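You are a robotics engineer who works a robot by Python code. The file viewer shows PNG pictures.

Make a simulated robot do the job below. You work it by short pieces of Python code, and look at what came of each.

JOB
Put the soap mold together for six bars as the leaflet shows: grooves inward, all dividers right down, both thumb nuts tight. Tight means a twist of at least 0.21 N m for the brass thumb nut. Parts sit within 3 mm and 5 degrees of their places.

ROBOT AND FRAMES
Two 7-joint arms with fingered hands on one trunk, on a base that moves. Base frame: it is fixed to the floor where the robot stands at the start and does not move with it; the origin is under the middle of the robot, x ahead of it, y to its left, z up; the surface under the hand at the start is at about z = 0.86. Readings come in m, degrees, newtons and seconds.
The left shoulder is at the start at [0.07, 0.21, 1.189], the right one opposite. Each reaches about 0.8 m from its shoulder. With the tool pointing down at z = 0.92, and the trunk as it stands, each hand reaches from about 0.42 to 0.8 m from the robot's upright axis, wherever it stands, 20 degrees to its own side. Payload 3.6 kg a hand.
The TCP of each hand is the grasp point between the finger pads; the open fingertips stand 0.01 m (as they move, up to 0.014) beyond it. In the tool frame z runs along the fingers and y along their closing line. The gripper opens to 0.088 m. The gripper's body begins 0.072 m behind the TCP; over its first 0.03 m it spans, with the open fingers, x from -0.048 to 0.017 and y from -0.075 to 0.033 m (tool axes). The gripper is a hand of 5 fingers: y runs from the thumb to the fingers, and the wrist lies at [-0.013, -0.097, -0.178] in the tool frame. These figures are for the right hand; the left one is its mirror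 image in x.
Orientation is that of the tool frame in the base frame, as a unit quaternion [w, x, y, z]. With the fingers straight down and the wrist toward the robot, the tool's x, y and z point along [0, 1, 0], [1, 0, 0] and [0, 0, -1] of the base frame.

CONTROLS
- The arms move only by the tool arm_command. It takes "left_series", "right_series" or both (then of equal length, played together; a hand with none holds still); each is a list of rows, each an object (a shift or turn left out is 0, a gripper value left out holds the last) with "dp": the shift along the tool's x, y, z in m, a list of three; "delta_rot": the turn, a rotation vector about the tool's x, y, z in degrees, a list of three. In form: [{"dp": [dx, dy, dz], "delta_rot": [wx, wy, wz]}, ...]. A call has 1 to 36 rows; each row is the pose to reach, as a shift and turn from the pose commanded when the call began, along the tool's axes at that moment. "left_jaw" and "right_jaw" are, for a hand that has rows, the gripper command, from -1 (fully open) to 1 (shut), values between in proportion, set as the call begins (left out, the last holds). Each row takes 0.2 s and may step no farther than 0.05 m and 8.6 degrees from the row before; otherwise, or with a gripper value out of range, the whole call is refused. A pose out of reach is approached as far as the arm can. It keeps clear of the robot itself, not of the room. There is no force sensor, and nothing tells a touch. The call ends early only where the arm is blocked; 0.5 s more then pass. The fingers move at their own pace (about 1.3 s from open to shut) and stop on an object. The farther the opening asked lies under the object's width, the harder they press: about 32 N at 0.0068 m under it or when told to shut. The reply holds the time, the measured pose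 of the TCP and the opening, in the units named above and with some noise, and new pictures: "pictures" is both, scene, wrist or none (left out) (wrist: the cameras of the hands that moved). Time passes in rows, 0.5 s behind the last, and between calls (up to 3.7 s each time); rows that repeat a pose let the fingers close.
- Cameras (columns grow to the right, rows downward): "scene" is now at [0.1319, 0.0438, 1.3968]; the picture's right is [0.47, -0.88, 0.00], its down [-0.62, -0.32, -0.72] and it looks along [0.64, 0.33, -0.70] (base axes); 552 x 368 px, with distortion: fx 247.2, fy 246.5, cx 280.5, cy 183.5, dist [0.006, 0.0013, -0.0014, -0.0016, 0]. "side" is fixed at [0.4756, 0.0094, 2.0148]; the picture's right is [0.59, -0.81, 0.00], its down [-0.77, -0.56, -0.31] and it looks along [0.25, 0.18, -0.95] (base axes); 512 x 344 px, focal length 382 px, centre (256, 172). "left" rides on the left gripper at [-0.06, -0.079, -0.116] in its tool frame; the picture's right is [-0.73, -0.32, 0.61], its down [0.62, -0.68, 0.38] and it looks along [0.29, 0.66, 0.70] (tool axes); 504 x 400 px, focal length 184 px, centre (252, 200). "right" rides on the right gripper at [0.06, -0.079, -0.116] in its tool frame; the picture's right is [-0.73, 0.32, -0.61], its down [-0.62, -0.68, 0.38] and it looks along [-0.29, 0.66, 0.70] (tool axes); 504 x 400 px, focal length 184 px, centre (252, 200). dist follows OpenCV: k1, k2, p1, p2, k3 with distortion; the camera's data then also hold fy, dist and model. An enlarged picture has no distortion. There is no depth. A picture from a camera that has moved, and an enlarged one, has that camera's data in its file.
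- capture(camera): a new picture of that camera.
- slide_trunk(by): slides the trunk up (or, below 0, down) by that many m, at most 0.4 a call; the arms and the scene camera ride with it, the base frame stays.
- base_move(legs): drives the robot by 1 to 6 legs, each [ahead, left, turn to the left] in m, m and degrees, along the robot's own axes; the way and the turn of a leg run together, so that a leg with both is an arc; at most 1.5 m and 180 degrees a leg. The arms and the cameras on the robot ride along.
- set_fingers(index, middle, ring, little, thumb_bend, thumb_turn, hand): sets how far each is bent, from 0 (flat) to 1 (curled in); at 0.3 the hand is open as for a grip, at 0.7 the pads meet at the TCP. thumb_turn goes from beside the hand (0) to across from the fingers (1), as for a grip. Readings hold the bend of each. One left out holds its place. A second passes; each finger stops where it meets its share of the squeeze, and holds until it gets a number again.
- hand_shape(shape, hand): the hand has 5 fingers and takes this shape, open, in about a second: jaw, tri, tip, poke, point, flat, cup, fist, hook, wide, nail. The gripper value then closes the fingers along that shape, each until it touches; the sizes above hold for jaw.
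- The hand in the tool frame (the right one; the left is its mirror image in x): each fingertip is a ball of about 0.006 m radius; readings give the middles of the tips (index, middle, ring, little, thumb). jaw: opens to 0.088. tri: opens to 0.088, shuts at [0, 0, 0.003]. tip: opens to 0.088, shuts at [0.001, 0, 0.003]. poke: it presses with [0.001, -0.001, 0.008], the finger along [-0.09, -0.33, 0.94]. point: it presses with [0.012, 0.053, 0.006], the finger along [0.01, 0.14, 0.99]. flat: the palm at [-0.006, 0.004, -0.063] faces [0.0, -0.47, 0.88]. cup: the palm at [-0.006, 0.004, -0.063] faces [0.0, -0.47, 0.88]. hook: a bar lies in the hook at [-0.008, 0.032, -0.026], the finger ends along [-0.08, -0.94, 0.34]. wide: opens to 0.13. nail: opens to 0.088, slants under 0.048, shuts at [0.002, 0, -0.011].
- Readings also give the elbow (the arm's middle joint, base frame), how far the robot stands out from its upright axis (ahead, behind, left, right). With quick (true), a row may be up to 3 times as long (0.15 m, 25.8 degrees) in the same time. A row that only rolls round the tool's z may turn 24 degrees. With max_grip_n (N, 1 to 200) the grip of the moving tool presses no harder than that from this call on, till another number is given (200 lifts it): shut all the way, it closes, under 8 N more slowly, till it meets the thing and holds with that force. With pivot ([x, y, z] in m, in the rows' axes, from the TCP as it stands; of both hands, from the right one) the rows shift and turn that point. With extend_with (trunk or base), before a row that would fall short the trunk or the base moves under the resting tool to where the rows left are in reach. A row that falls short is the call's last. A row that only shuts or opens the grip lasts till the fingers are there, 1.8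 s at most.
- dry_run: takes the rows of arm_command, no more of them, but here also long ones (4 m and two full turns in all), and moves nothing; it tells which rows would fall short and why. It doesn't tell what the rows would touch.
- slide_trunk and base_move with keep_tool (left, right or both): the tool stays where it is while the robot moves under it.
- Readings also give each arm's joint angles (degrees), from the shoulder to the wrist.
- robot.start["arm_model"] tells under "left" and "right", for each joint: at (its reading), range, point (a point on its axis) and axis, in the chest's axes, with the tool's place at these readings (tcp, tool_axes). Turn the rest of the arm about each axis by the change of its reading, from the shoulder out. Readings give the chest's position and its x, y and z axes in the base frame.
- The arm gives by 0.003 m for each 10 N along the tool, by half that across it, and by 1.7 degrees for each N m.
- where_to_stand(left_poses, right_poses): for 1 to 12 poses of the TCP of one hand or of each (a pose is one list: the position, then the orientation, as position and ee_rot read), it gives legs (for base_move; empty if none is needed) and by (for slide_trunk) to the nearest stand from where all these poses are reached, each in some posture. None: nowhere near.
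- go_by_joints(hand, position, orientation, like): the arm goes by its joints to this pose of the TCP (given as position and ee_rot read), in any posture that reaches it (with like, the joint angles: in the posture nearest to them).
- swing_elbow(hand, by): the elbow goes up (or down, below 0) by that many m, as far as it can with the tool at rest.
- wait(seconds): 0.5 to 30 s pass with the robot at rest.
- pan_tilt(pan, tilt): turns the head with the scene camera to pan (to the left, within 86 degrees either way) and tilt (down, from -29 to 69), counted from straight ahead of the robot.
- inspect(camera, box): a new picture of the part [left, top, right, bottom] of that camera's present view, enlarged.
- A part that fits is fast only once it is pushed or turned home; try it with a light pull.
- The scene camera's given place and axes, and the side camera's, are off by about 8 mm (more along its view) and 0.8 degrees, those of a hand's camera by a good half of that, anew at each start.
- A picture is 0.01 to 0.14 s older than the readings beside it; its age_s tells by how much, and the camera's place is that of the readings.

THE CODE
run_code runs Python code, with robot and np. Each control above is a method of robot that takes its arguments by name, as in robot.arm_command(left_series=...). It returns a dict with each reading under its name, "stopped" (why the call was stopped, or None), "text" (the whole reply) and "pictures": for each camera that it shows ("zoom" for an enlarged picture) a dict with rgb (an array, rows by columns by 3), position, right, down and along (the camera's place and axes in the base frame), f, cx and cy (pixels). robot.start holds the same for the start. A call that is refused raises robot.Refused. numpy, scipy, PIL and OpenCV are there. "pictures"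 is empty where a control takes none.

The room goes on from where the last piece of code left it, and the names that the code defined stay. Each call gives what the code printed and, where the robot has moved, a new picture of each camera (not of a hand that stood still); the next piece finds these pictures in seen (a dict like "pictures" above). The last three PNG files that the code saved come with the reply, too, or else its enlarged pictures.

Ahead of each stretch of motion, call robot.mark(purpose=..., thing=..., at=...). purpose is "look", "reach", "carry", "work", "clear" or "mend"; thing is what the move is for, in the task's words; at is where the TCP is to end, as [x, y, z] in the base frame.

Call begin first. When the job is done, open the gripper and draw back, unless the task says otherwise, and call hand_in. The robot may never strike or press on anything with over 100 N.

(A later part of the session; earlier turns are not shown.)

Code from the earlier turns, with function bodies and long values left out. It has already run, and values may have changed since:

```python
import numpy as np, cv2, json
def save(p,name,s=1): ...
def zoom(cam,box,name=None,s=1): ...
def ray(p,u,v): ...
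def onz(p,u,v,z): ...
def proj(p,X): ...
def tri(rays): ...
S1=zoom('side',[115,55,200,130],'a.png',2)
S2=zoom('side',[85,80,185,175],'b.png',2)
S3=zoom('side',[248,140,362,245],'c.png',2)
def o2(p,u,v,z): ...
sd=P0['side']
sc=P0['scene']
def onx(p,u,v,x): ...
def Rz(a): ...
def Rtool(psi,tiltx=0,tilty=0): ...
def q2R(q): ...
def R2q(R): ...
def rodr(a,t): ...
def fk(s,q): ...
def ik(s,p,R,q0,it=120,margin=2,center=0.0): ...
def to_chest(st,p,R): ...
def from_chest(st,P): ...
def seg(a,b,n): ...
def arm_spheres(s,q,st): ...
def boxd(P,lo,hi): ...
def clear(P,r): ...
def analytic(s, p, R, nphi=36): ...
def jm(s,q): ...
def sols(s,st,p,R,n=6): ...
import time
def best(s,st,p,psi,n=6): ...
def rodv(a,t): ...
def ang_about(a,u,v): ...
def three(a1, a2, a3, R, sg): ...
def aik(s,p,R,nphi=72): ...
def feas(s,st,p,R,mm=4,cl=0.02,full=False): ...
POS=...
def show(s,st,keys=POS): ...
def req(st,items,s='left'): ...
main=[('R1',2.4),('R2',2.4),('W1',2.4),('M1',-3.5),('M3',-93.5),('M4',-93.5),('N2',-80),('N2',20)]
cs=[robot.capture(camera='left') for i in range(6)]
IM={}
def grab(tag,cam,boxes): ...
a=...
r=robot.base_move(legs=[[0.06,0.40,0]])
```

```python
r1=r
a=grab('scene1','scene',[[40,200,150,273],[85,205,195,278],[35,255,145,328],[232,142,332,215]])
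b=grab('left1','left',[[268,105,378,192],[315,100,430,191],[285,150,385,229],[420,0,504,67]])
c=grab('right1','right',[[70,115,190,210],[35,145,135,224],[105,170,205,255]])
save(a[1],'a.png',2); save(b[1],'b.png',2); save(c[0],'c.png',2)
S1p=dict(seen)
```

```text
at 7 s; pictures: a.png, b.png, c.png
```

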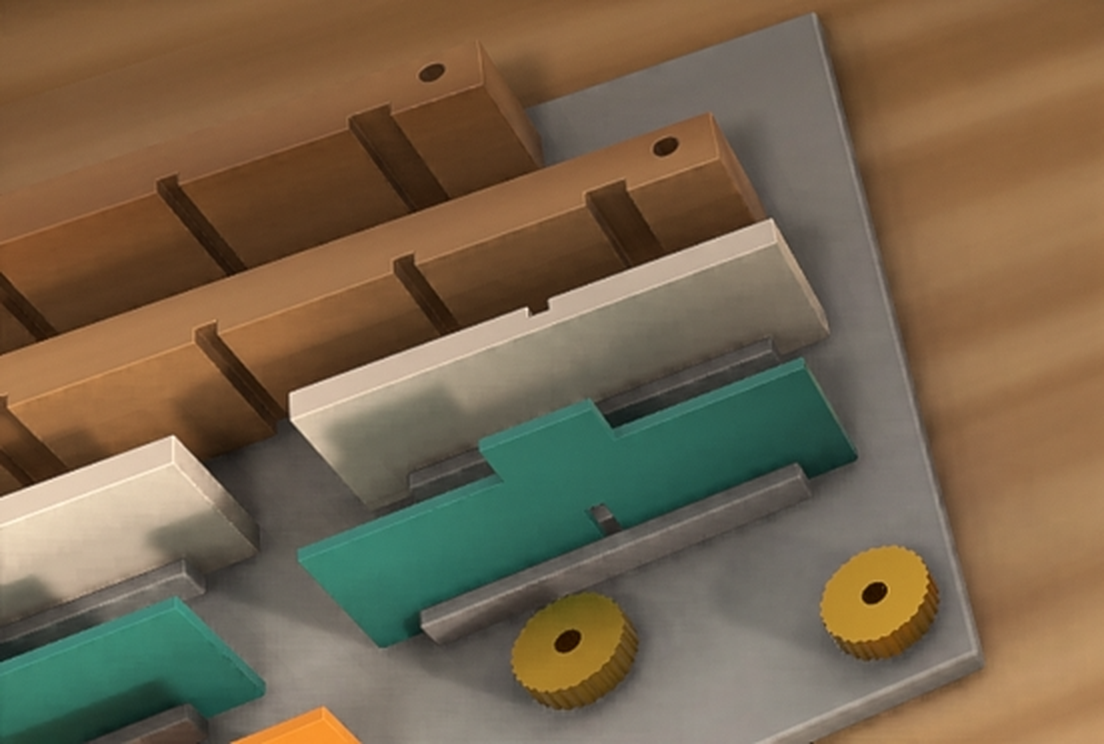

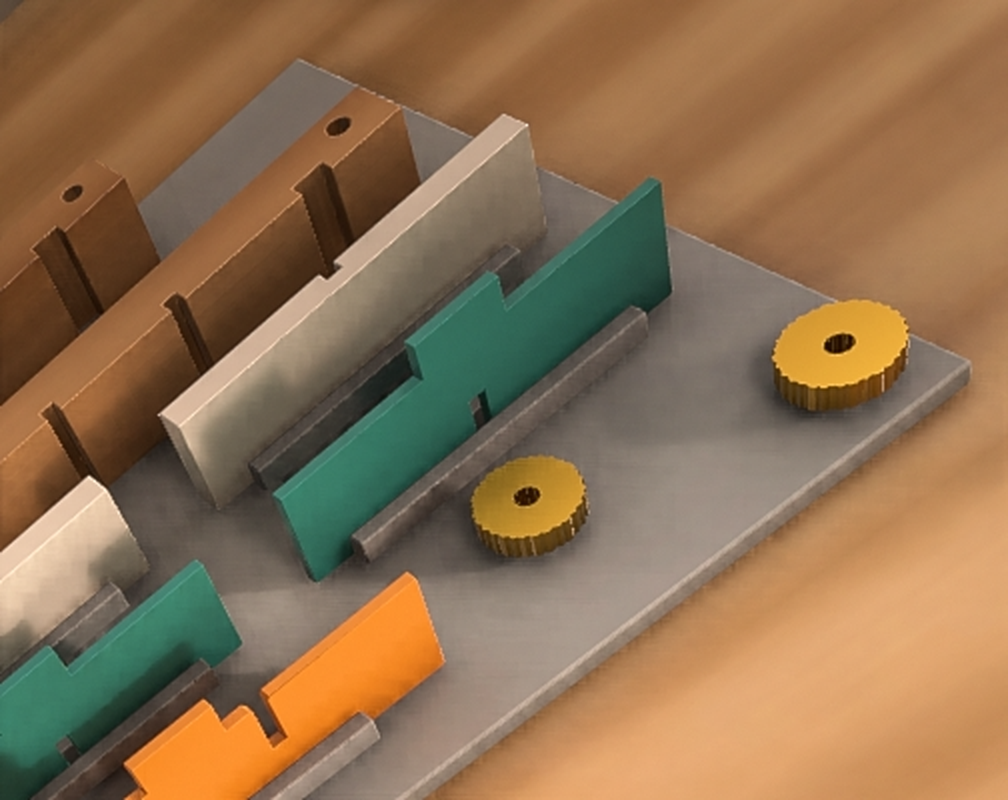

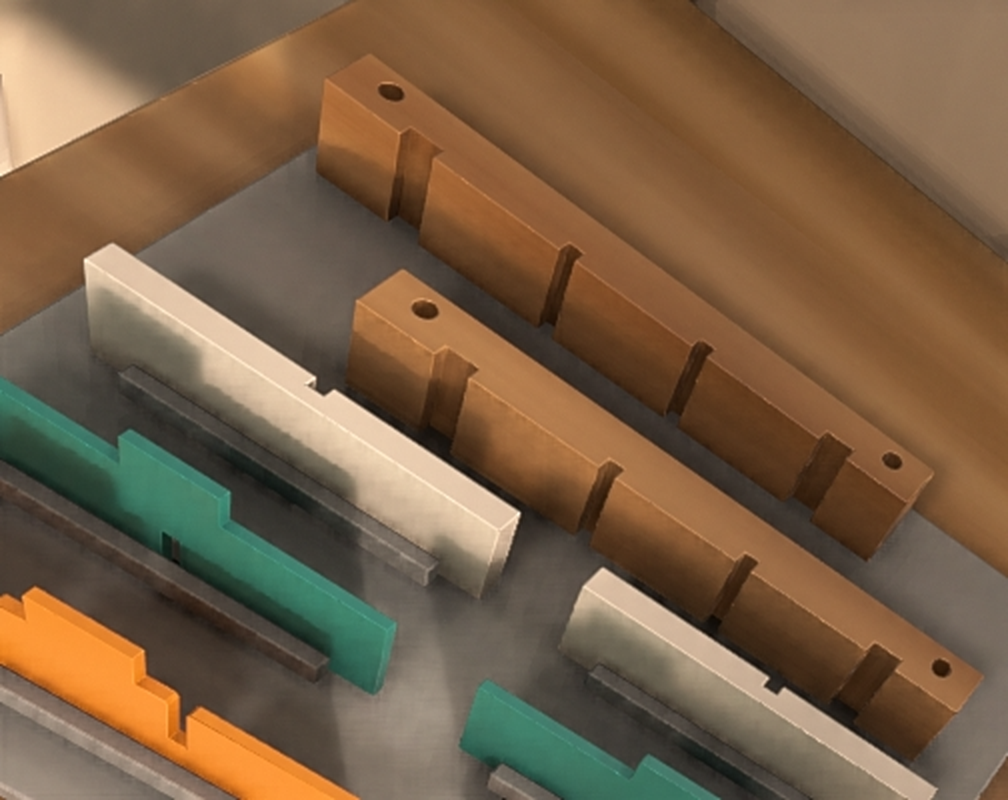

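```python
save(a[2],'a.png',2); save(a[3],'b.png',2); save(c[1],'c.png',2)
Rr1=S1p['right'];L1=S1p['left']
for z in (0.08,0.15): print([onz(Rr1,*uv,z)-[0.0665,0.4034,0] for uv in [(0,368),(12,353),(33,340),(60,342),(105,362),(117,385)]],[onz(L1,*uv,z)-[0.0665,0.4034,0] for uv in [(459,307),(468,297),(465,320),(480,342),(503,363)]])
```

```text
[array([0.0938, 0.2078, 0.08  ]), array([0.14  , 0.2138, 0.08  ]), array([0.1935, 0.1882, 0.08  ]), array([0.2159, 0.0973, 0.08  ]), array([ 0.206 , -0.1234,  0.08  ]), array([ 0.1487, -0.2334,  0.08  ])] [array([0.2126, 0.1948, 0.08  ]), array([0.2297, 0.1397, 0.08  ]), array([0.169 , 0.2148, 0.08  ]), array([0.096 , 0.2329, 0.08  ]), array([0.0266, 0.2258, 0.08  ])]
[array([0.109 , 0.2029, 0.15  ]), array([0.1529, 0.2085, 0.15  ]), array([0.2036, 0.1843, 0.15  ]), array([0.2249, 0.098 , 0.15  ]), array([ 0.2155, -0.1113,  0.15  ]), array([ 0.1611, -0.2156,  0.15  ])] [array([0.2172, 0.2022, 0.15  ]), array([0.2334, 0.15  , 0.15  ]), array([0.176 , 0.2211, 0.15  ]), array([0.1069, 0.2382, 0.15  ]), array([0.0413, 0.2315, 0.15  ])]
at 7 s; pictures: a.png, b.png, c.png
```

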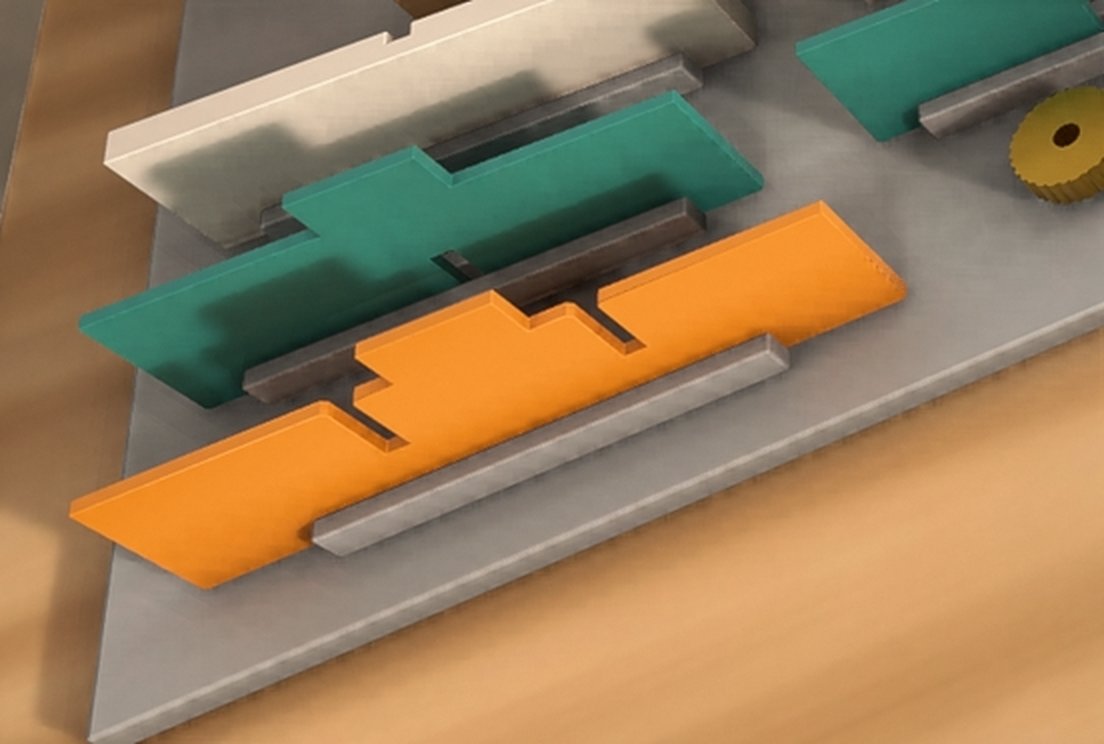

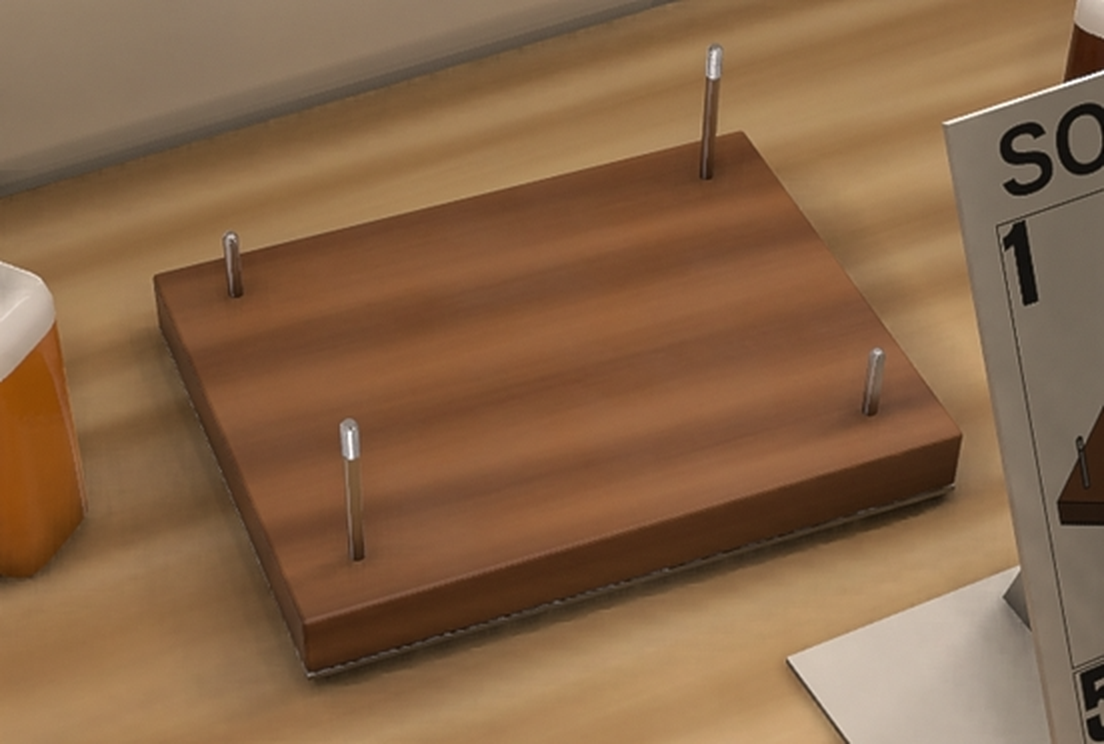

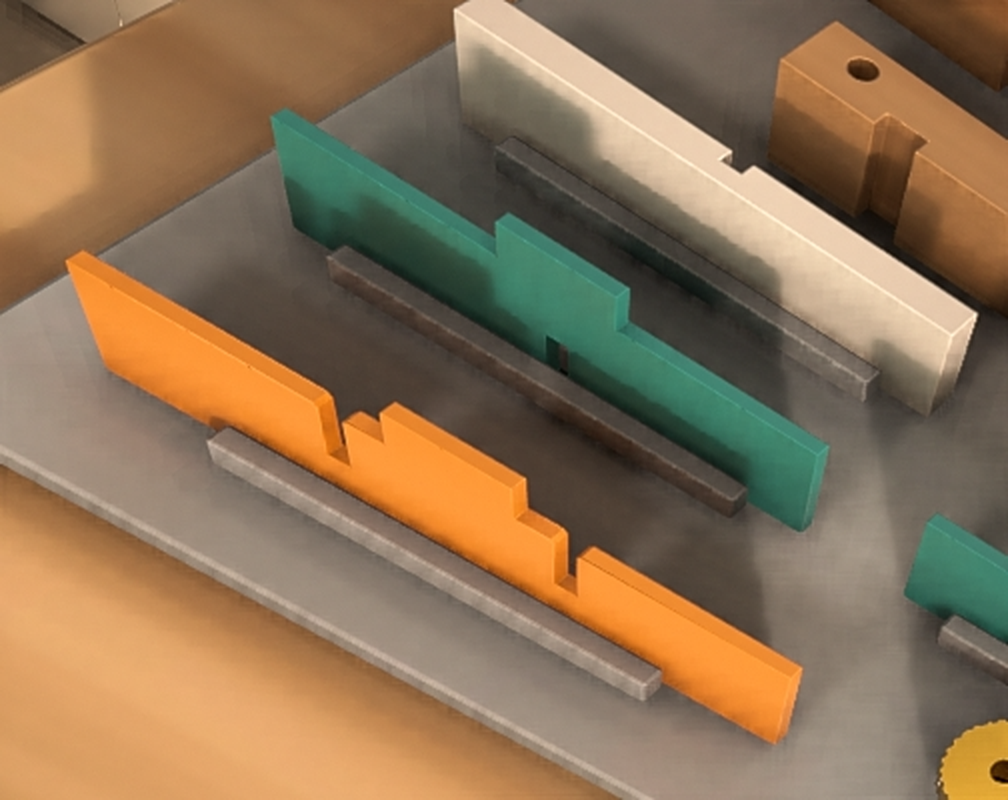

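```python
lib=r'''
import numpy as np, cv2
from scipy.spatial.transform import Rotation as Rot
from scipy.ndimage import map_coordinates, gaussian_filter
def rv(v):
    v=np.asarray(v,float); t=np.linalg.norm(v)
    if t<1e-12: return np.eye(3)
    a=v/t; K=np.array([[0,-a[2],a[1]],[a[2],0,-a[0]],[-a[1],a[0],0]]); return np.eye(3)+np.sin(t)*K+(1-np.cos(t))*K@K
def extr(poly,lo,hi,axis):
    P=np.array(poly,float); n=len(P)
    f=(lambda h:np.c_[P,np.full(n,h)]) if axis==2 else (lambda h:np.c_[P[:,0],np.full(n,h),P[:,1]])
    a,b=f(lo),f(hi)
    return np.concatenate([np.stack([a,np.roll(a,-1,0)],1),np.stack([b,np.roll(b,-1,0)],1),np.stack([a,b],1)])
def circ(x,y,z,r,n=16):
    t=np.linspace(0,2*np.pi,n,endpoint=False); k=r/np.cos(np.pi/n)**0.67
    a=np.c_[x+k*np.cos(t),y+k*np.sin(t),np.full(n,z)]; return np.stack([a,np.roll(a,-1,0)],1)
def sil(x,y,z0,z1,r,c):
    d=np.array([c[0]-x,c[1]-y]); d/=np.linalg.norm(d); n=np.array([-d[1],d[0]])*r
    return np.array([[[x+s*n[0],y+s*n[1],z0],[x+s*n[0],y+s*n[1],z1]] for s in (1,-1)])
def geom(kind,D,c):
    # local: X length, Y thickness (grooves on +Y), Z up from the bottom; c camera in local frame
    g=lambda k:D[k][0]
    if kind=='wall':
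        L,T,H=g('wL')/2,g('wT')/2,g('wH'); poly=[(-L,-T),(L,-T),(L,T)]; B=[((-L,-T,0),(L,T-g('gd'),H))]; x0=L
        for x,w in ((g('g2'),g('gw2')),(g('g1'),g('gw1')),(-g('g1'),g('gw1')),(-g('g2'),g('gw2'))):
            poly+=[(x+w/2,T),(x+w/2,T-g('gd')),(x-w/2,T-g('gd')),(x-w/2,T)]; B.append(((x+w/2,-T,0),(x0,T,H))); x0=x-w/2
        poly.append((-L,T)); B.append(((-L,-T,0),(x0,T,H)))
        return np.concatenate([extr(poly,0,H,2),circ(g('pa'),g('hy'),H,g('hr'),10),circ(-g('pa'),g('hy'),H,g('hr'),10)]),B
    if kind=='end':
        L,T,H,w,d=g('eL')/2,g('eT')/2,g('eH'),g('egw')/2,g('egd')
        poly=[(-L,-T),(L,-T),(L,T),(w,T),(w,T-d),(-w,T-d),(-w,T),(-L,T)]
        return extr(poly,0,H,2),[((-L,-T,0),(L,T-d,H)),((-L,-T,0),(-w,T,H)),((w,-T,0),(L,T,H))]
    if kind=='green':
        L,T,H,tw,th,w,d=g('cL')/2,g('dT')/2,g('dH'),g('tw')/2,g('tH'),g('sw')/2,g('csd')
        poly=[(-L,0),(-w,0),(-w,d),(w,d),(w,0),(L,0),(L,H),(tw,H),(tw,th),(-tw,th),(-tw,H),(-L,H)]
        return extr(poly,-T,T,1),[((-L,-T,0),(-w,T,H)),((w,-T,0),(L,T,H)),((-tw,-T,d),(tw,T,th))]
    if kind=='orange':
        L,T,H,tw,th,w,d,x=g('oL')/2,g('dT')/2,g('dH'),g('tw')/2,g('tH'),g('sw')/2,g('osd'),g('g1')
        poly=[(-L,0),(L,0),(L,H),(x+w,H),(x+w,d),(x-w,d),(x-w,H),(tw,H),(tw,th),(-tw,th),(-tw,H),(-x+w,H),(-x+w,d),(-x-w,d),(-x-w,H),(-L,H)]
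        return extr(poly,-T,T,1),[((-L,-T,0),(L,T,d)),((-L,-T,0),(-x-w,T,H)),((x+w,-T,0),(L,T,H)),((-x+w,-T,0),(x-w,T,H)),((-tw,-T,0),(tw,T,th))]
    if kind=='nut':
        r,H=g('nr'),g('nH')
        return np.concatenate([circ(0,0,H,r,24),circ(0,0,H,g('nhr'),10),sil(0,0,0,H,r,c)]),[((-r*.7,-r*.7,0),(r*.7,r*.7,H)),((-r*.92,-r*.38,0),(r*.92,r*.38,H)),((-r*.38,-r*.92,0),(r*.38,r*.92,H))]
    if kind=='tray':
        L,W,T=g('tL')/2,g('tW')/2,0.006
        return extr([(-L,-W),(L,-W),(L,W),(-L,W)],-T,0,2)[4:8],[((-L,-W,-T),(L,W,0))]
    if kind=='base':
        L,W,T=g('bL')/2,g('bW')/2,g('bT'); a,b=g('pa'),g('pb')
        E=[extr([(-L,-W),(L,-W),(L,W),(-L,W)],-T,0,2)[4:]]
        for sx,sy in ((1,1),(-1,-1)): E+=[sil(sx*a,sy*b,0.001,g('wH'),g('pr'),c),sil(sx*a,sy*b,g('wH')+0.003,g('sH')-0.003,g('sr'),c)]
        for sx,sy in ((1,-1),(-1,1)): E+=[sil(sx*a,sy*b,0.001,g('pH')-0.004,g('pr'),c)]
        return np.concatenate(E),[((-L,-W,-T),(L,W,0))]
    if kind=='rail':
        return np.zeros((0,2,3)),[((-0.047,-0.0105,0),(0.047,0.0105,0.0085))]
def camof(p,D):
    R=np.stack([p['right'],p['down'],p['along']],1); U,_,Vt=np.linalg.svd(R); R=U@Vt; t=np.array(p['position'],float)
    for k in ('n_'+p['tag'],'m_'+p['cam']):
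        if k in D: e=D[k]; t=t+R@e[:3]; R=R@rv(e[3:])
    return R,t
def prj(p,cam,X):
    R,t=cam; Y=(X-t)@R; z=np.maximum(Y[...,2],1e-4)
    return np.stack([p['cx']+p['f']*Y[...,0]/z,p['cy']+p.get('fy',p['f'])*Y[...,1]/z],-1)
def cray(p,D,u,v):
    R,t=camof(p,D); d=R@np.array([(u-p['cx'])/p['f'],(v-p['cy'])/p.get('fy',p['f']),1]); return t,d/np.linalg.norm(d)
def Rzr(a): return np.array([[np.cos(a),-np.sin(a),0],[np.sin(a),np.cos(a),0],[0,0,1]])
def pose6(v): return Rzr(v[3])@rv([v[4],v[5],0]),np.array(v[:3],float)
def hit(o,X,lo,hi):
    d=o-X; d=np.where(np.abs(d)<1e-12,1e-12,d); a=(np.array(lo)+6e-5-X)/d; b=(np.array(hi)-6e-5-X)/d
    t0=np.minimum(a,b).max(1); t1=np.maximum(a,b).min(1); return (t1>np.maximum(t0,0))&(t0<1)
class Fit:
    def __init__(s,D,objs_of,maskfn=None): s.D=D; s.objs_of=objs_of; s.maskfn=maskfn; s.off=0.0
    def world(s,p,D,cam,only=None):
        out={}
        for name,kind,(R,t) in s.objs_of(p,D):
            if only is not None and name not in only: continue
            E,B=geom(kind,D,R.T@(cam[1]-t)); out[name]=(E@R.T+t,B,R,t)
        return out
    def samples(s,p,use=None,step=5):
        D=s.D; cam=camof(p,D); W=s.world(p,D,cam); h,w=p['rgb'].shape[:2]; out=[]
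        for name,(E,B,R,t) in W.items():
            if len(E)==0 or (use is not None and name not in use): continue
            zc=(E-cam[1])@cam[0][:,2]; uv=prj(p,cam,E); ln=np.linalg.norm(uv[:,1]-uv[:,0],axis=1)
            n=np.where((zc.min(1)>0.02)&(ln>1.5),np.clip(ln/step,1,150),0).astype(int)
            ei=np.repeat(np.arange(len(E)),n)
            if len(ei)==0: continue
            tt=np.concatenate([(np.arange(k)+0.5)/k for k in n if k>0])
            X=E[ei,0]+(E[ei,1]-E[ei,0])*tt[:,None]; q=prj(p,cam,X); ok=(q[:,0]>4)&(q[:,0]<w-5)&(q[:,1]>4)&(q[:,1]<h-5)
            ei,tt,X,q=ei[ok],tt[ok],X[ok],q[ok]; ok=np.ones(len(X),bool)
            for (_,B2,R2,t2) in W.values():
                Xl=(X-t2)@R2; ol=R2.T@(cam[1]-t2)
                for lo,hi in B2: ok&=~hit(ol,Xl,lo,hi)
            if s.maskfn is not None and len(X): ok&=s.maskfn(p,q,X)
            d=uv[ei,1]-uv[ei,0]; d/=np.linalg.norm(d,axis=1)[:,None]
            if ok.any(): out.append([name,ei[ok],tt[ok],q[ok],np.c_[-d[ok,1],d[ok,0]]])
        return out
    def match(s,p,rad,use=None,thr=3.0):
        if '_g' not in p: p['_g']=np.stack([gaussian_filter(np.sqrt(p['rgb'][...,c].astype(np.float32))*16,0.8) for c in range(3)])
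        G=p['_g']; out=[]; S=s.samples(p,use); o=np.arange(-rad-1,rad+1.01,0.5)
        for name,ei,tt,q,n in S:
            tg=np.c_[n[:,1],-n[:,0]]; pr=0
            for k in (-1.5,0,1.5):
                pts=q[:,None]+o[None,:,None]*n[:,None]+k*tg[:,None]
                pr=pr+np.stack([map_coordinates(G[c],[pts[...,1]-s.off,pts[...,0]-s.off],order=1,mode='nearest') for c in range(3)],-1)/3
            g=np.linalg.norm(pr[:,2:]-pr[:,:-2],axis=-1); oo=o[1:-1]
            pk=np.zeros_like(g,bool); pk[:,1:-1]=(g[:,1:-1]>=g[:,:-2])&(g[:,1:-1]>g[:,2:])
            sc=np.where(pk&(g>thr),np.sqrt(g)*np.exp(-0.5*(oo/(0.7*rad))**2),0); j=sc.argmax(1); i=np.arange(len(j)); ok=sc[i,j]>0
            j=np.clip(j,1,len(oo)-2); a,b,c=g[i,j-1],g[i,j],g[i,j+1]; den=a-2*b+c; dl=np.where(np.abs(den)>1e-9,0.5*(a-c)/np.where(np.abs(den)>1e-9,den,1),0)
            m=q+n*(oo[j]+0.5*np.clip(dl,-1,1))[:,None]; wt=np.minimum(1,b/12)
            if ok.any(): out.append((name,ei[ok],tt[ok],m[ok],n[ok],wt[ok]))
        return out
    def res(s,p,M,D):
        if not M: return np.zeros(0)
        cam=camof(p,D); W=s.world(p,D,cam,[m[0] for m in M]); r=[]
        for name,ei,tt,m,n,wt in M:
            E=W[name][0]; X=E[ei,0]+(E[ei,1]-E[ei,0])*tt[:,None]; r.append(((prj(p,cam,X)-m)*n).sum(1))
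        return np.concatenate(r)
    def run(s,ims,free,rads=(6,4,3,2,2),use=None,verbose=True,pw=0.25,extra=None):
        # free: {key:(prior mean or None, sigma)}; sigma 0 = held
        D=s.D; idx=[]; mu=[]; sg=[]
        for k,(m,sig) in free.items():
            sig=np.broadcast_to(sig,D[k].shape); m=D[k].copy() if m is None else np.broadcast_to(m,D[k].shape)
            for i in range(len(sig)):
                if sig[i]>0: idx.append((k,i)); mu.append(m[i]); sg.append(sig[i])
        mu=np.array(mu); sg=np.array(sg); n=len(idx)
        class Spy(dict):
            def __getitem__(z,k): z.seen.add(k); return dict.__getitem__(z,k)
        for rad in rads:
            H=np.diag(1/sg**2); x=np.array([D[k][i] for k,i in idx]); blocks=[]; st=[]
            for p in ims:
                M=s.match(p,rad,use)
                if not M: st.append((p['tag'],0,0)); continue
                sp=Spy(D); sp.seen=set(); r=s.res(p,M,sp); cols=[j for j,(k,i) in enumerate(idx) if k in sp.seen]; J=np.zeros((len(r),len(cols)))
                for c,j in enumerate(cols):
                    k,i=idx[j]; D[k][i]+=1e-6; J[:,c]=(s.res(p,M,D)-r)/1e-6; D[k][i]-=1e-6
                blocks.append((r,J,cols,np.concatenate([m[5] for m in M])*p.get('w',1.0))); st.append((p['tag'],len(r),round(float(np.median(np.abs(r))),2)))
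            if extra is not None:
                r=extra(D); J=np.zeros((len(r),n))
                for j,(k,i) in enumerate(idx): D[k][i]+=1e-6; J[:,j]=(extra(D)-r)/1e-6; D[k][i]-=1e-6
                ex=(r,J)
            dx=np.zeros(n)
            for it in range(5):
                H=np.diag(1/sg**2); b=(mu-x)/sg**2; cs=max(0.6,rad*0.3)*(2 if it==0 else 1)
                for r,J,cols,wt in blocks:
                    e=r+J@dx[cols]; w=pw*wt/(1+(e/cs)**2); H[np.ix_(cols,cols)]+=(J*w[:,None]).T@J; b[cols]-=J.T@(w*r)
                if extra is not None: H+=ex[1].T@ex[1]; b-=ex[1].T@ex[0]
                dx=np.linalg.solve(H,b)
            for (k,i),d in zip(idx,dx): D[k][i]+=d
        C=np.sqrt(np.diag(np.linalg.inv(H))); s.sd={}
        for (k,i),c in zip(idx,C): s.sd.setdefault(k,np.zeros(len(D[k])))[i]=c
        if verbose: print(st)
    def draw(s,p,name=None,sc=2,use=None):
        im=cv2.resize(p['rgb'],None,fx=sc,fy=sc,interpolation=cv2.INTER_CUBIC).copy()
        for nm,ei,tt,q,n in s.samples(p,use,step=4):
            for u,v in (q-s.off+0.5)*sc-0.5: cv2.circle(im,(int(round(u*16)),int(round(v*16))),14,(0,255,255) if not nm.startswith('H') else (255,0,255),-1,cv2.LINE_AA,4)
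        if name: cv2.imwrite(name,im[...,::-1])
        return im
'''
open('fitlib.py','w').write(lib); exec(lib)
from scipy.optimize import least_squares
s0=IM['side0'];sc1=IM['scene1'];l1=IM['left1'];r1_=IM['right1'];l0=IM['left0'];r0=IM['right0']
save(l0[0],'a.png',2); save(s0[5],'b.png',2); save(r0[2],'c.png',2)
for p in (s0[0],sc1[1],l1[1]): print(p['f'],p['cx'],p['cy'],p.get('fy'),p['rgb'].shape)
```

```text
2298.6 819.2 705.1 None (344, 512, 3)
1255.2 984.8 -108.9 None (372, 552, 3)
808.6 -276.1 438.9 None (400, 504, 3)
at 7 s; pictures: a.png, b.png, c.png
```

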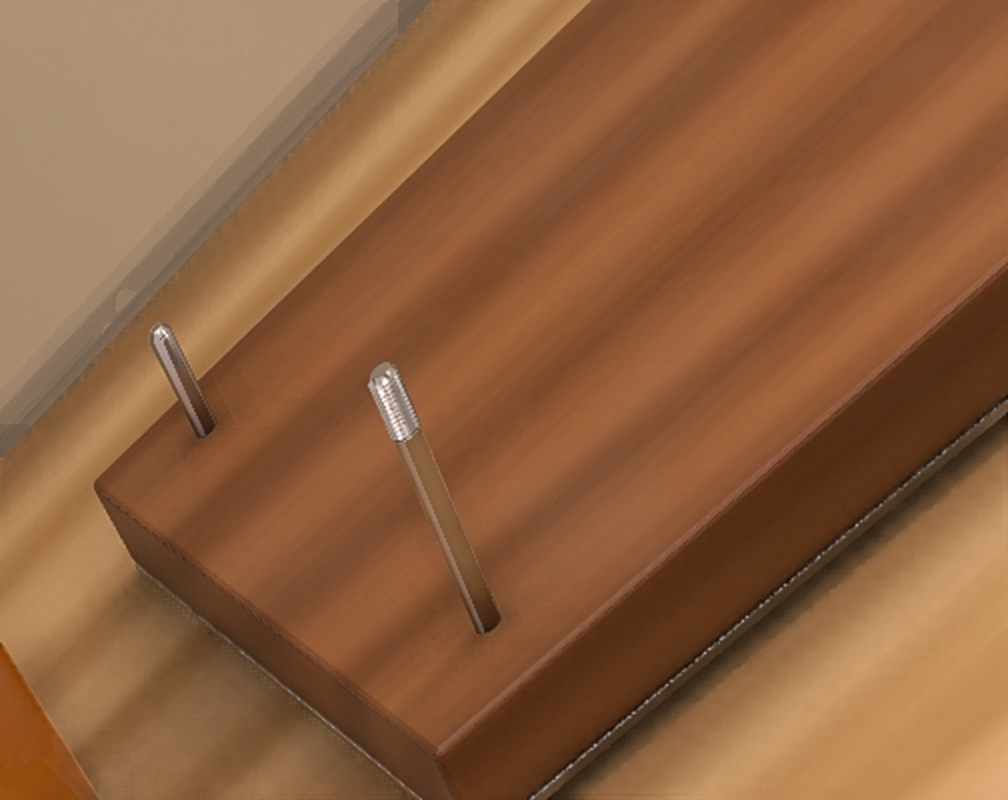

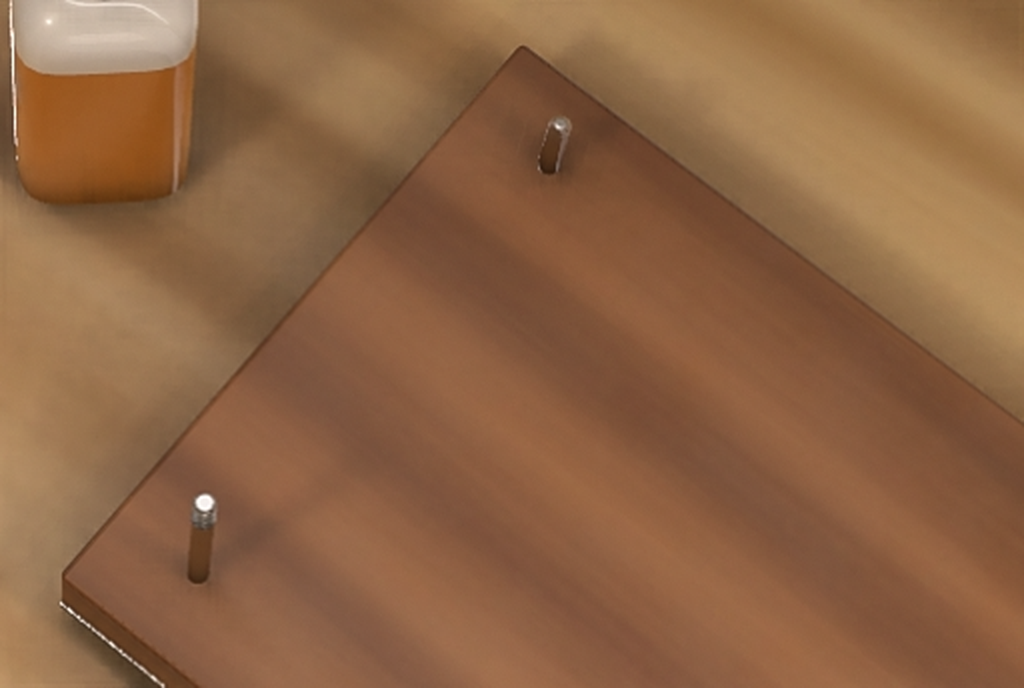

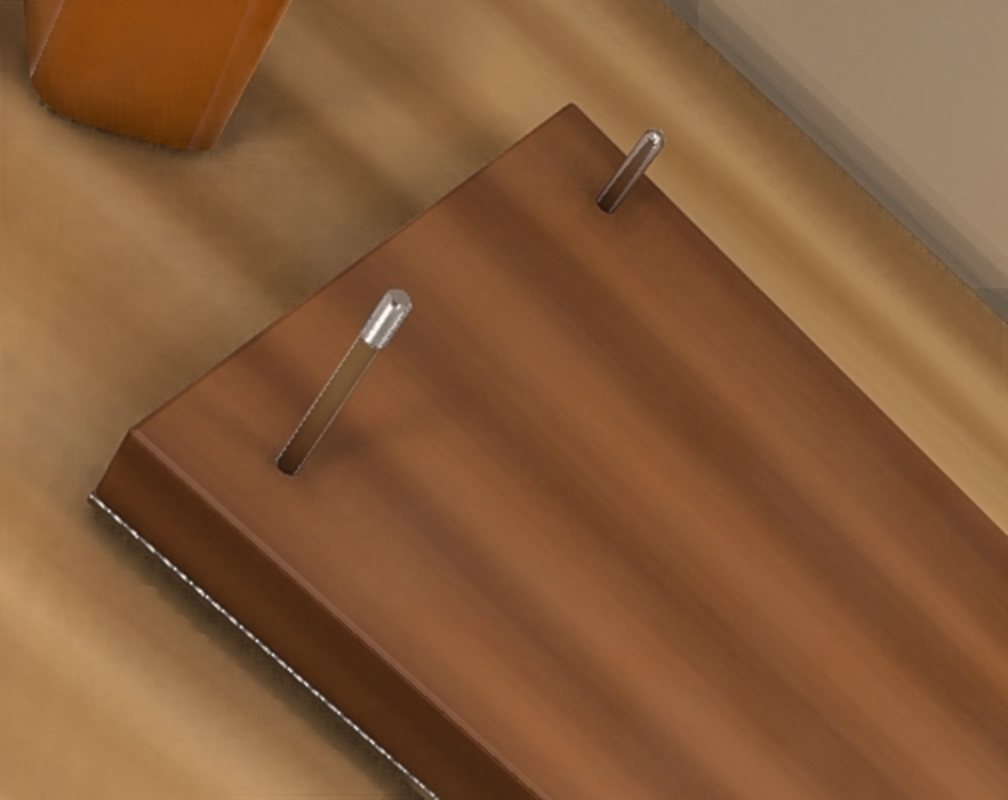

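```python
for p in (S1,S2,S3): p['cam']='side'; p['tag']='side0'
obs={
'R1L':[(s0[0],154,99),(r1_[0],391,91)],
'R1R':[(s0[0],717,451),(r1_[0],892,460),(sc1[1],431,72),(l1[1],72,192)],
'R2L':[(s0[0],177,371),(r1_[0],425,308),(r1_[1],863,68)],
'R2R':[(S1,742,563),(r1_[0],941,667),(sc1[1],665,146),(l1[1],339,126)],
'nut1':[(s0[4],197,305),(sc1[1],567,640),(l1[1],527,495),(sc1[2],1066,135)],
'nut2':[(s0[4],368,526),(sc1[1],874,592),(l1[1],839,343)],
'trNR':[(s0[4],399,643),(sc1[1],976,652),(l1[1],970,362)],
'trFR':[(S1,1001,509),(sc1[1],813,13),(l1[1],298,59)],
'trNL':[(s0[3],21,186),(sc1[2],90,740)],
'bNL':[(s0[5],64,574),(l0[0],442,752),(r0[2],133,430),(sc1[3],304,621)],
'bFL':[(s0[5],523,45),(l0[0],95,487),(r0[2],572,102),(sc1[3],154,275)],
'bFR':[(S3,857,356),(sc1[3],742,131)],
'bNR':[(S3,610,671),(sc1[3],962,433)],
'bNLb':[(s0[5],62,603),(r0[2],92,494),(sc1[3],310,674)],
'studLtop':[(s0[5],204,501),(l0[0],382,366),(r0[2],400,293),(sc1[3],348,421)],
'studLfoot':[(s0[5],198,574),(l0[0],487,624),(r0[2],288,466),(sc1[3],356,555)],
'pinLfoot':[(s0[5],548,165),(l0[0],205,430),(r0[2],606,206),(sc1[3],235,292)],
'pinLtop':[(s0[5],561,122),(l0[0],159,326),(r0[2],655,133),(sc1[3],231,234)],
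'studRfoot':[(S3,784,358),(sc1[3],706,175)],
'pinRfoot':[(S3,597,597),(sc1[3],870,410)],
'R1topNR':[(s0[0],732,510),(r1_[0],909,506),(sc1[1],485,83),(l1[1],125,177)],
'R1topFR':[(s0[0],777,457),(r1_[0],934,472),(sc1[1],478,41)],
'R1botNR':[(s0[0],765,596),(r1_[0],868,560)],
'R1topNL':[(s0[0],90,107),(r1_[0],325,80)],
'W2topNR':[(s0[4],587,178),(sc1[1],774,241),(l1[1],528,125)],
'W2topFR':[(s0[4],610,148),(sc1[1],771,219),(l1[1],505,115)],
'W2topNL':[(s0[3],747,85),(sc1[1],291,418),(l1[1],180,425),(r1_[0],584,586)],
'W2botNR':[(s0[4],622,249),(sc1[1],829,333),(l1[1],546,228)],
'W1topNR':[(s0[0],241,631),(sc1[1],174,461),(r1_[0],501,529),(r1_[1],955,334)],
'W1topNL':[(sc1[2],105,164),(r1_[0],84,260),(r1_[1],454,10)],
'G2topNR':[(s0[4],478,314),(sc1[1],806,366),(l1[1],661,183)],
'G2topNL':[(s0[4],91,65),(sc1[1],300,561),(l1[1],285,498)],
'G2tabNR':[(s0[4],307,190),(sc1[1],592,408),(l1[1],499,277)],
'G2tabNL':[(s0[4],224,136),(sc1[1],481,450),(l1[1],414,347)],
'G1topNR':[(s0[3],549,163),(sc1[2],674,101),(r1_[1],819,456)],
'G1topNL':[(sc1[2],80,326),(r1_[1],272,118)],
'OtopNR':[(s0[3],521,372),(sc1[2],821,214),(r1_[1],791,681),(l1[1],413,577)],
'OtopNL':[(s0[3],65,72),(sc1[2],69,515),(r1_[1],67,262)],
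'ObotNR':[(s0[3],577,444),(sc1[2],906,296),(r1_[1],776,743),(l1[1],443,661)],
'OslotR':[(sc1[2],626,353),(r1_[1],555,584)],
'G2slot':[(sc1[1],586,510),(l1[1],469,400)],
}
D={'m_'+c:np.zeros(6) for c in ('side','scene','left','right')}
names=list(obs); cams=('side','scene','left','right')
X0=np.array([tri([ray(p,u/2,v/2) for p,u,v in obs[k]])[0] for k in names])
sg={c:np.r_[[0.006]*3,[0.01]*3]*(1 if c in('side','scene') else 0.6) for c in cams}
def f(x):
    for i,c in enumerate(cams): D['m_'+c]=x[6*i:6*i+6]
    X=x[24:].reshape(-1,3); r=[]; cc={}
    for k,P in zip(names,X):
        for p,u,v in obs[k]:
            if id(p) not in cc: cc[id(p)]=camof(p,D)
            r.append(prj(p,cc[id(p)],P)-[u/2+.25,v/2+.25])
    return np.r_[np.concatenate(r),np.concatenate([D['m_'+c]/sg[c] for c in cams])]
sol=least_squares(f,np.r_[np.zeros(24),X0.ravel()],loss='soft_l1',x_scale=0.001)
rr=f(sol.x); print(np.sqrt(np.mean(rr[:-24]**2)),np.abs(rr[:-24]).max())
for c in cams: D['m_'+c]=D['m_'+c].copy(); print(c,D['m_'+c][:3],np.degrees(D['m_'+c][3:]))
PT=dict(zip(names,sol.x[24:].reshape(-1,3)))
for k in names: print(k,PT[k])
```

```text
0.42789928507559244 1.4642078674672803
side [ 0.0009 -0.0029 -0.002 ] [ 0.2895  0.147  -0.1796]
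scene [ 0.0028 -0.0006  0.0034] [ 0.3992 -0.1363 -0.526 ]
left [ 0.0007  0.0046 -0.004 ] [-0.0988  0.235  -0.4365]
right [ 0.     -0.0024  0.0025] [ 0.593 -0.03   0.11 ]
R1L [0.8309 0.7762 0.9217]
R1R [0.839  0.5802 0.9225]
R2L [0.7711 0.7136 0.9217]
R2R [0.7791 0.5175 0.9221]
nut1 [0.6468 0.5649 0.8879]
nut2 [0.6267 0.4878 0.8878]
trNR [0.6086 0.4678 0.8696]
trFR [0.8659 0.4794 0.8717]
trNL [0.5936 0.7862 0.8701]
bNL [0.7295 0.1933 0.8936]
bFL [0.9174 0.1823 0.8938]
bFR [ 0.9021 -0.066   0.8945]
bNR [ 0.7126 -0.0536  0.896 ]
bNLb [0.7284 0.1935 0.8683]
studLtop [0.7489 0.1665 0.9597]
studLfoot [0.7498 0.1663 0.8943]
pinLfoot [0.8932 0.1576 0.8953]
pinLtop [0.8928 0.1574 0.9253]
studRfoot [ 0.8812 -0.0387  0.8957]
pinRfoot [ 0.7374 -0.0303  0.8949]
R1topNR [0.8279 0.5655 0.9218]
R1topFR [0.8479 0.567  0.9207]
R1botNR [0.8286 0.5661 0.8728]
R1topNL [0.8187 0.789  0.9209]
W2topNR [0.7291 0.4914 0.9219]
W2topFR [0.7386 0.4917 0.9215]
W2topNL [0.7237 0.6183 0.9219]
W2botNR [0.7295 0.491  0.8739]
W1topNR [0.723  0.6472 0.9216]
W1topNL [0.7167 0.7745 0.9207]
G2topNR [0.6829 0.489  0.9208]
G2topNL [0.6761 0.6159 0.9217]
G2tabNR [0.68   0.5391 0.9374]
G2tabNL [0.679  0.5666 0.9371]
G1topNR [0.6757 0.6451 0.9209]
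G1topNL [0.6688 0.7709 0.9231]
OtopNR [0.6271 0.611  0.9206]
OtopNL [0.6195 0.7657 0.9217]
ObotNR [0.6274 0.6109 0.8719]
OslotR [0.6246 0.6652 0.8963]
G2slot [0.6803 0.5551 0.8961]
at 7 s; pictures: none, as the robot has not moved
```

```python
dims=dict(wL=0.224,wT=0.02,wH=0.05,gd=0.005,g1=0.0245,g2=0.0765,gw1=0.0052,gw2=0.0115,pa=0.098,hy=0.0,hr=0.0034,eL=0.127,eT=0.01,eH=0.05,egw=0.0052,egd=0.004,
 cL=0.127,dT=0.004,dH=0.05,tw=0.028,tH=0.066,sw=0.0055,csd=0.025,oL=0.155,osd=0.025,nr=0.015,nH=0.016,nhr=0.003,tL=0.319,tW=0.257,bL=0.248,bW=0.189,bT=0.025,pb=0.072,pr=0.0026,sr=0.003,sH=0.066,pH=0.03)
for k,v in dims.items(): D[k]=np.array([v])
ya=np.radians(92.4)
D['zt']=np.array([0.8715])
def mid(a,b): return (PT[a]+PT[b])/2
nrm=np.array([np.cos(np.radians(2.4)),np.sin(np.radians(2.4)),0]); alo=np.array([-nrm[1],nrm[0],0])
def P6(c,yaw): return np.array([c[0],c[1],0,yaw,0,0.])
D['R1']=P6(mid('R1L','R1R'),ya);D['R2']=P6(mid('R2L','R2R'),ya)
D['W1']=P6(mid('W1topNR','W1topNL')+0.005*nrm,ya-np.pi);D['W2']=P6(mid('W2topNR','W2topNL')+0.005*nrm,ya-np.pi)
D['G1']=P6(mid('G1topNR','G1topNL')+0.002*nrm,ya);D['G2']=P6(mid('G2topNR','G2topNL')+0.002*nrm,ya);D['O']=P6(mid('OtopNR','OtopNL')+0.002*nrm,ya)
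D['N1']=P6(PT['nut1'],0);D['N2']=P6(PT['nut2'],0);D['tray']=P6(mid('trFR','trNL'),ya)
c=mid('studLfoot','studRfoot'); D['base']=np.array([c[0],c[1],0.895,np.radians(86.5),0,0])
KIND=dict(R1='wall',R2='wall',W1='end',W2='end',G1='green',G2='green',O='orange',N1='nut',N2='nut',tray='tray')
RAIL={k:D[k].copy() for k in ('W1','W2','G1','G2','O')}
STATE={}   # tag -> {part: where}; default in rack
def objs_of(p,D):
    st=STATE.get(p['tag'],{}); out=[]; zt=D['zt'][0]
    for k,kind in KIND.items():
        w=st.get(k,'rack')
        if w=='rack': R,t=pose6(D[k]); out.append((k,kind,(R,t+[0,0,zt])))
        elif w=='mold':
            Rb,tb=pose6(D['base']); R,t=pose6(D['in_'+k]); out.append((k,kind,(Rb@R,Rb@t+tb)))
        elif w=='gone': pass
        else:
            Rt,tt=TOOL[p['tag']] ; Rt,tt=toolpose(p['tag'],D); e=D[w]; out.append(('H'+k,kind,(Rt@HR0[w]@rv(e[3:]),Rt@e[:3]+tt)))
    for k,v in RAIL.items(): R,t=pose6(v); out.append(('rail'+k,'rail',(R,t+[0,0,zt])))
    out.append(('base','base',pose6(D['base'])))
    return out
F=Fit(D,objs_of); F.off=0.5
allims=[p for t in IM for p in IM[t]]
def camfree(cs): return {'m_'+c:(np.zeros(6),sg[c]) for c in cs}
def noisefree(tags):
    out={}
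    for t in tags:
        if t.startswith('side'): continue
        D.setdefault('n_'+t,np.zeros(6)); out['n_'+t]=(np.zeros(6),np.r_[[0.0002]*3,[0.0009]*3])
    return out
free={**camfree(cams),**noisefree(IM),'zt':(None,0.01),'base':(None,[.01,.01,.01,.05,0,0])}
for k in KIND: free[k]=(None,[.01,.01,0,0.05 if KIND[k]!='nut' else 0,0,0])
for k in dims: free[k]=(np.array([dims[k]]),0.0015 if k not in('pH','sH') else 0)
t=time.time(); F.run(allims,free,rads=(4,3,2,2)); print(time.time()-t)
print({k:round(D[k][0]*1000,2) for k in dims})
for k in list(KIND)+['base']: print(k,D[k][:3],np.degrees(D[k][3]),F.sd[k][:3])
print(D['zt'])
for c in cams: print(c,D['m_'+c][:3],np.degrees(D['m_'+c][3:]),F.sd['m_'+c])
F.draw(r1_[0],'a.png');F.draw(sc1[1],'b.png');F.draw(sc1[3],'c.png');
```

```text
[('side0', 737, 0.2), ('side0', 1024, 0.18), ('side0', 1014, 0.16), ('side0', 725, 0.2), ('side0', 532, 0.22), ('side0', 169, 0.24), ('side0', 142, 0.14), ('side0', 144, 0.11), ('left0', 260, 0.26), ('left0', 259, 0.13), ('right0', 824, 0.21), ('right0', 581, 0.28), ('right0', 217, 0.19), ('right0', 181, 0.17), ('scene1', 1163, 0.23), ('scene1', 1147, 0.23), ('scene1', 821, 0.21), ('scene1', 276, 0.21), ('left1', 1266, 0.22), ('left1', 981, 0.2), ('left1', 909, 0.21), ('left1', 167, 0.28), ('right1', 1212, 0.19), ('right1', 871, 0.23), ('right1', 922, 0.15)]
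28.196588039398193
{'wL': np.float64(223.38), 'wT': np.float64(19.99), 'wH': np.float64(49.45), 'gd': np.float64(4.93), 'g1': np.float64(25.52), 'g2': np.float64(78.51), 'gw1': np.float64(5.46), 'gw2': np.float64(8.37), 'pa': np.float64(97.98), 'hy': np.float64(-2.01), 'hr': np.float64(3.43), 'eL': np.float64(127.59), 'eT': np.float64(9.97), 'eH': np.float64(49.61), 'egw': np.float64(5.33), 'egd': np.float64(4.05), 'cL': np.float64(127.55), 'dT': np.float64(3.87), 'dH': np.float64(49.8), 'tw': np.float64(27.83), 'tH': np.float64(65.89), 'sw': np.float64(5.16), 'csd': np.float64(25.41), 'oL': np.float64(156.09), 'osd': np.float64(24.67), 'nr': np.float64(14.07), 'nH': np.float64(16.07), 'nhr': np.float64(3.19), 'tL': np.float64(319.15), 'tW': np.float64(257.6), 'bL': np.float64(248.57), 'bW': np.float64(188.69), 'bT': np.float64(25.0), 'pb': np.float64(71.83), 'pr': np.float64(2.73), 'sr': np.float64(2.68), 'sH': np.float64(66.0), 'pH': np.float64(30.0)}
R1 [0.8313 0.6787 0.    ] 92.45490382121184 [0.0018 0.0018 0.    ]
R2 [0.7716 0.616  0.    ] 92.52328410017446 [0.0018 0.0018 0.    ]
W1 [0.7225 0.7117 0.    ] -87.26242742406382 [0.0018 0.0018 0.    ]
W2 [0.7297 0.5559 0.    ] -87.39004874047224 [0.0018 0.0018 0.    ]
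G1 [0.6726 0.7096 0.    ] 92.607927810438 [0.0018 0.0018 0.    ]
G2 [0.6798 0.5537 0.    ] 92.63439340547025 [0.0018 0.0018 0.    ]
O [0.6236 0.6894 0.    ] 92.59255870486868 [0.0018 0.0018 0.    ]
N1 [0.6451 0.5655 0.    ] 0.0 [0.0018 0.0018 0.    ]
N2 [0.6249 0.4884 0.    ] 0.0 [0.0018 0.0018 0.    ]
tray [0.7282 0.6333 0.    ] 92.64356549916381 [0.0018 0.0018 0.    ]
base [0.8139 0.0649 0.8919] 86.70392053168031 [0.0019 0.0018 0.0022]
[0.8701]
side [ 0.006  -0.0068 -0.0001] [ 0.0138 -0.1626 -0.1024] [0.002  0.0021 0.0022 0.0009 0.0009 0.0009]
scene [ 0.003  -0.0023  0.0044] [ 0.113  -0.1719 -0.6116] [0.0019 0.002  0.002  0.0012 0.0012 0.0012]
left [ 0.0017  0.0041 -0.0033] [-0.3551  0.2997 -0.3937] [0.0019 0.0019 0.002  0.0011 0.001  0.001 ]
right [ 0.0012 -0.0036  0.0022] [ 0.3449 -0.2932 -0.066 ] [0.0019 0.0019 0.0019 0.0009 0.001  0.001 ]
at 7 s; pictures: a.png, b.png, c.png
```

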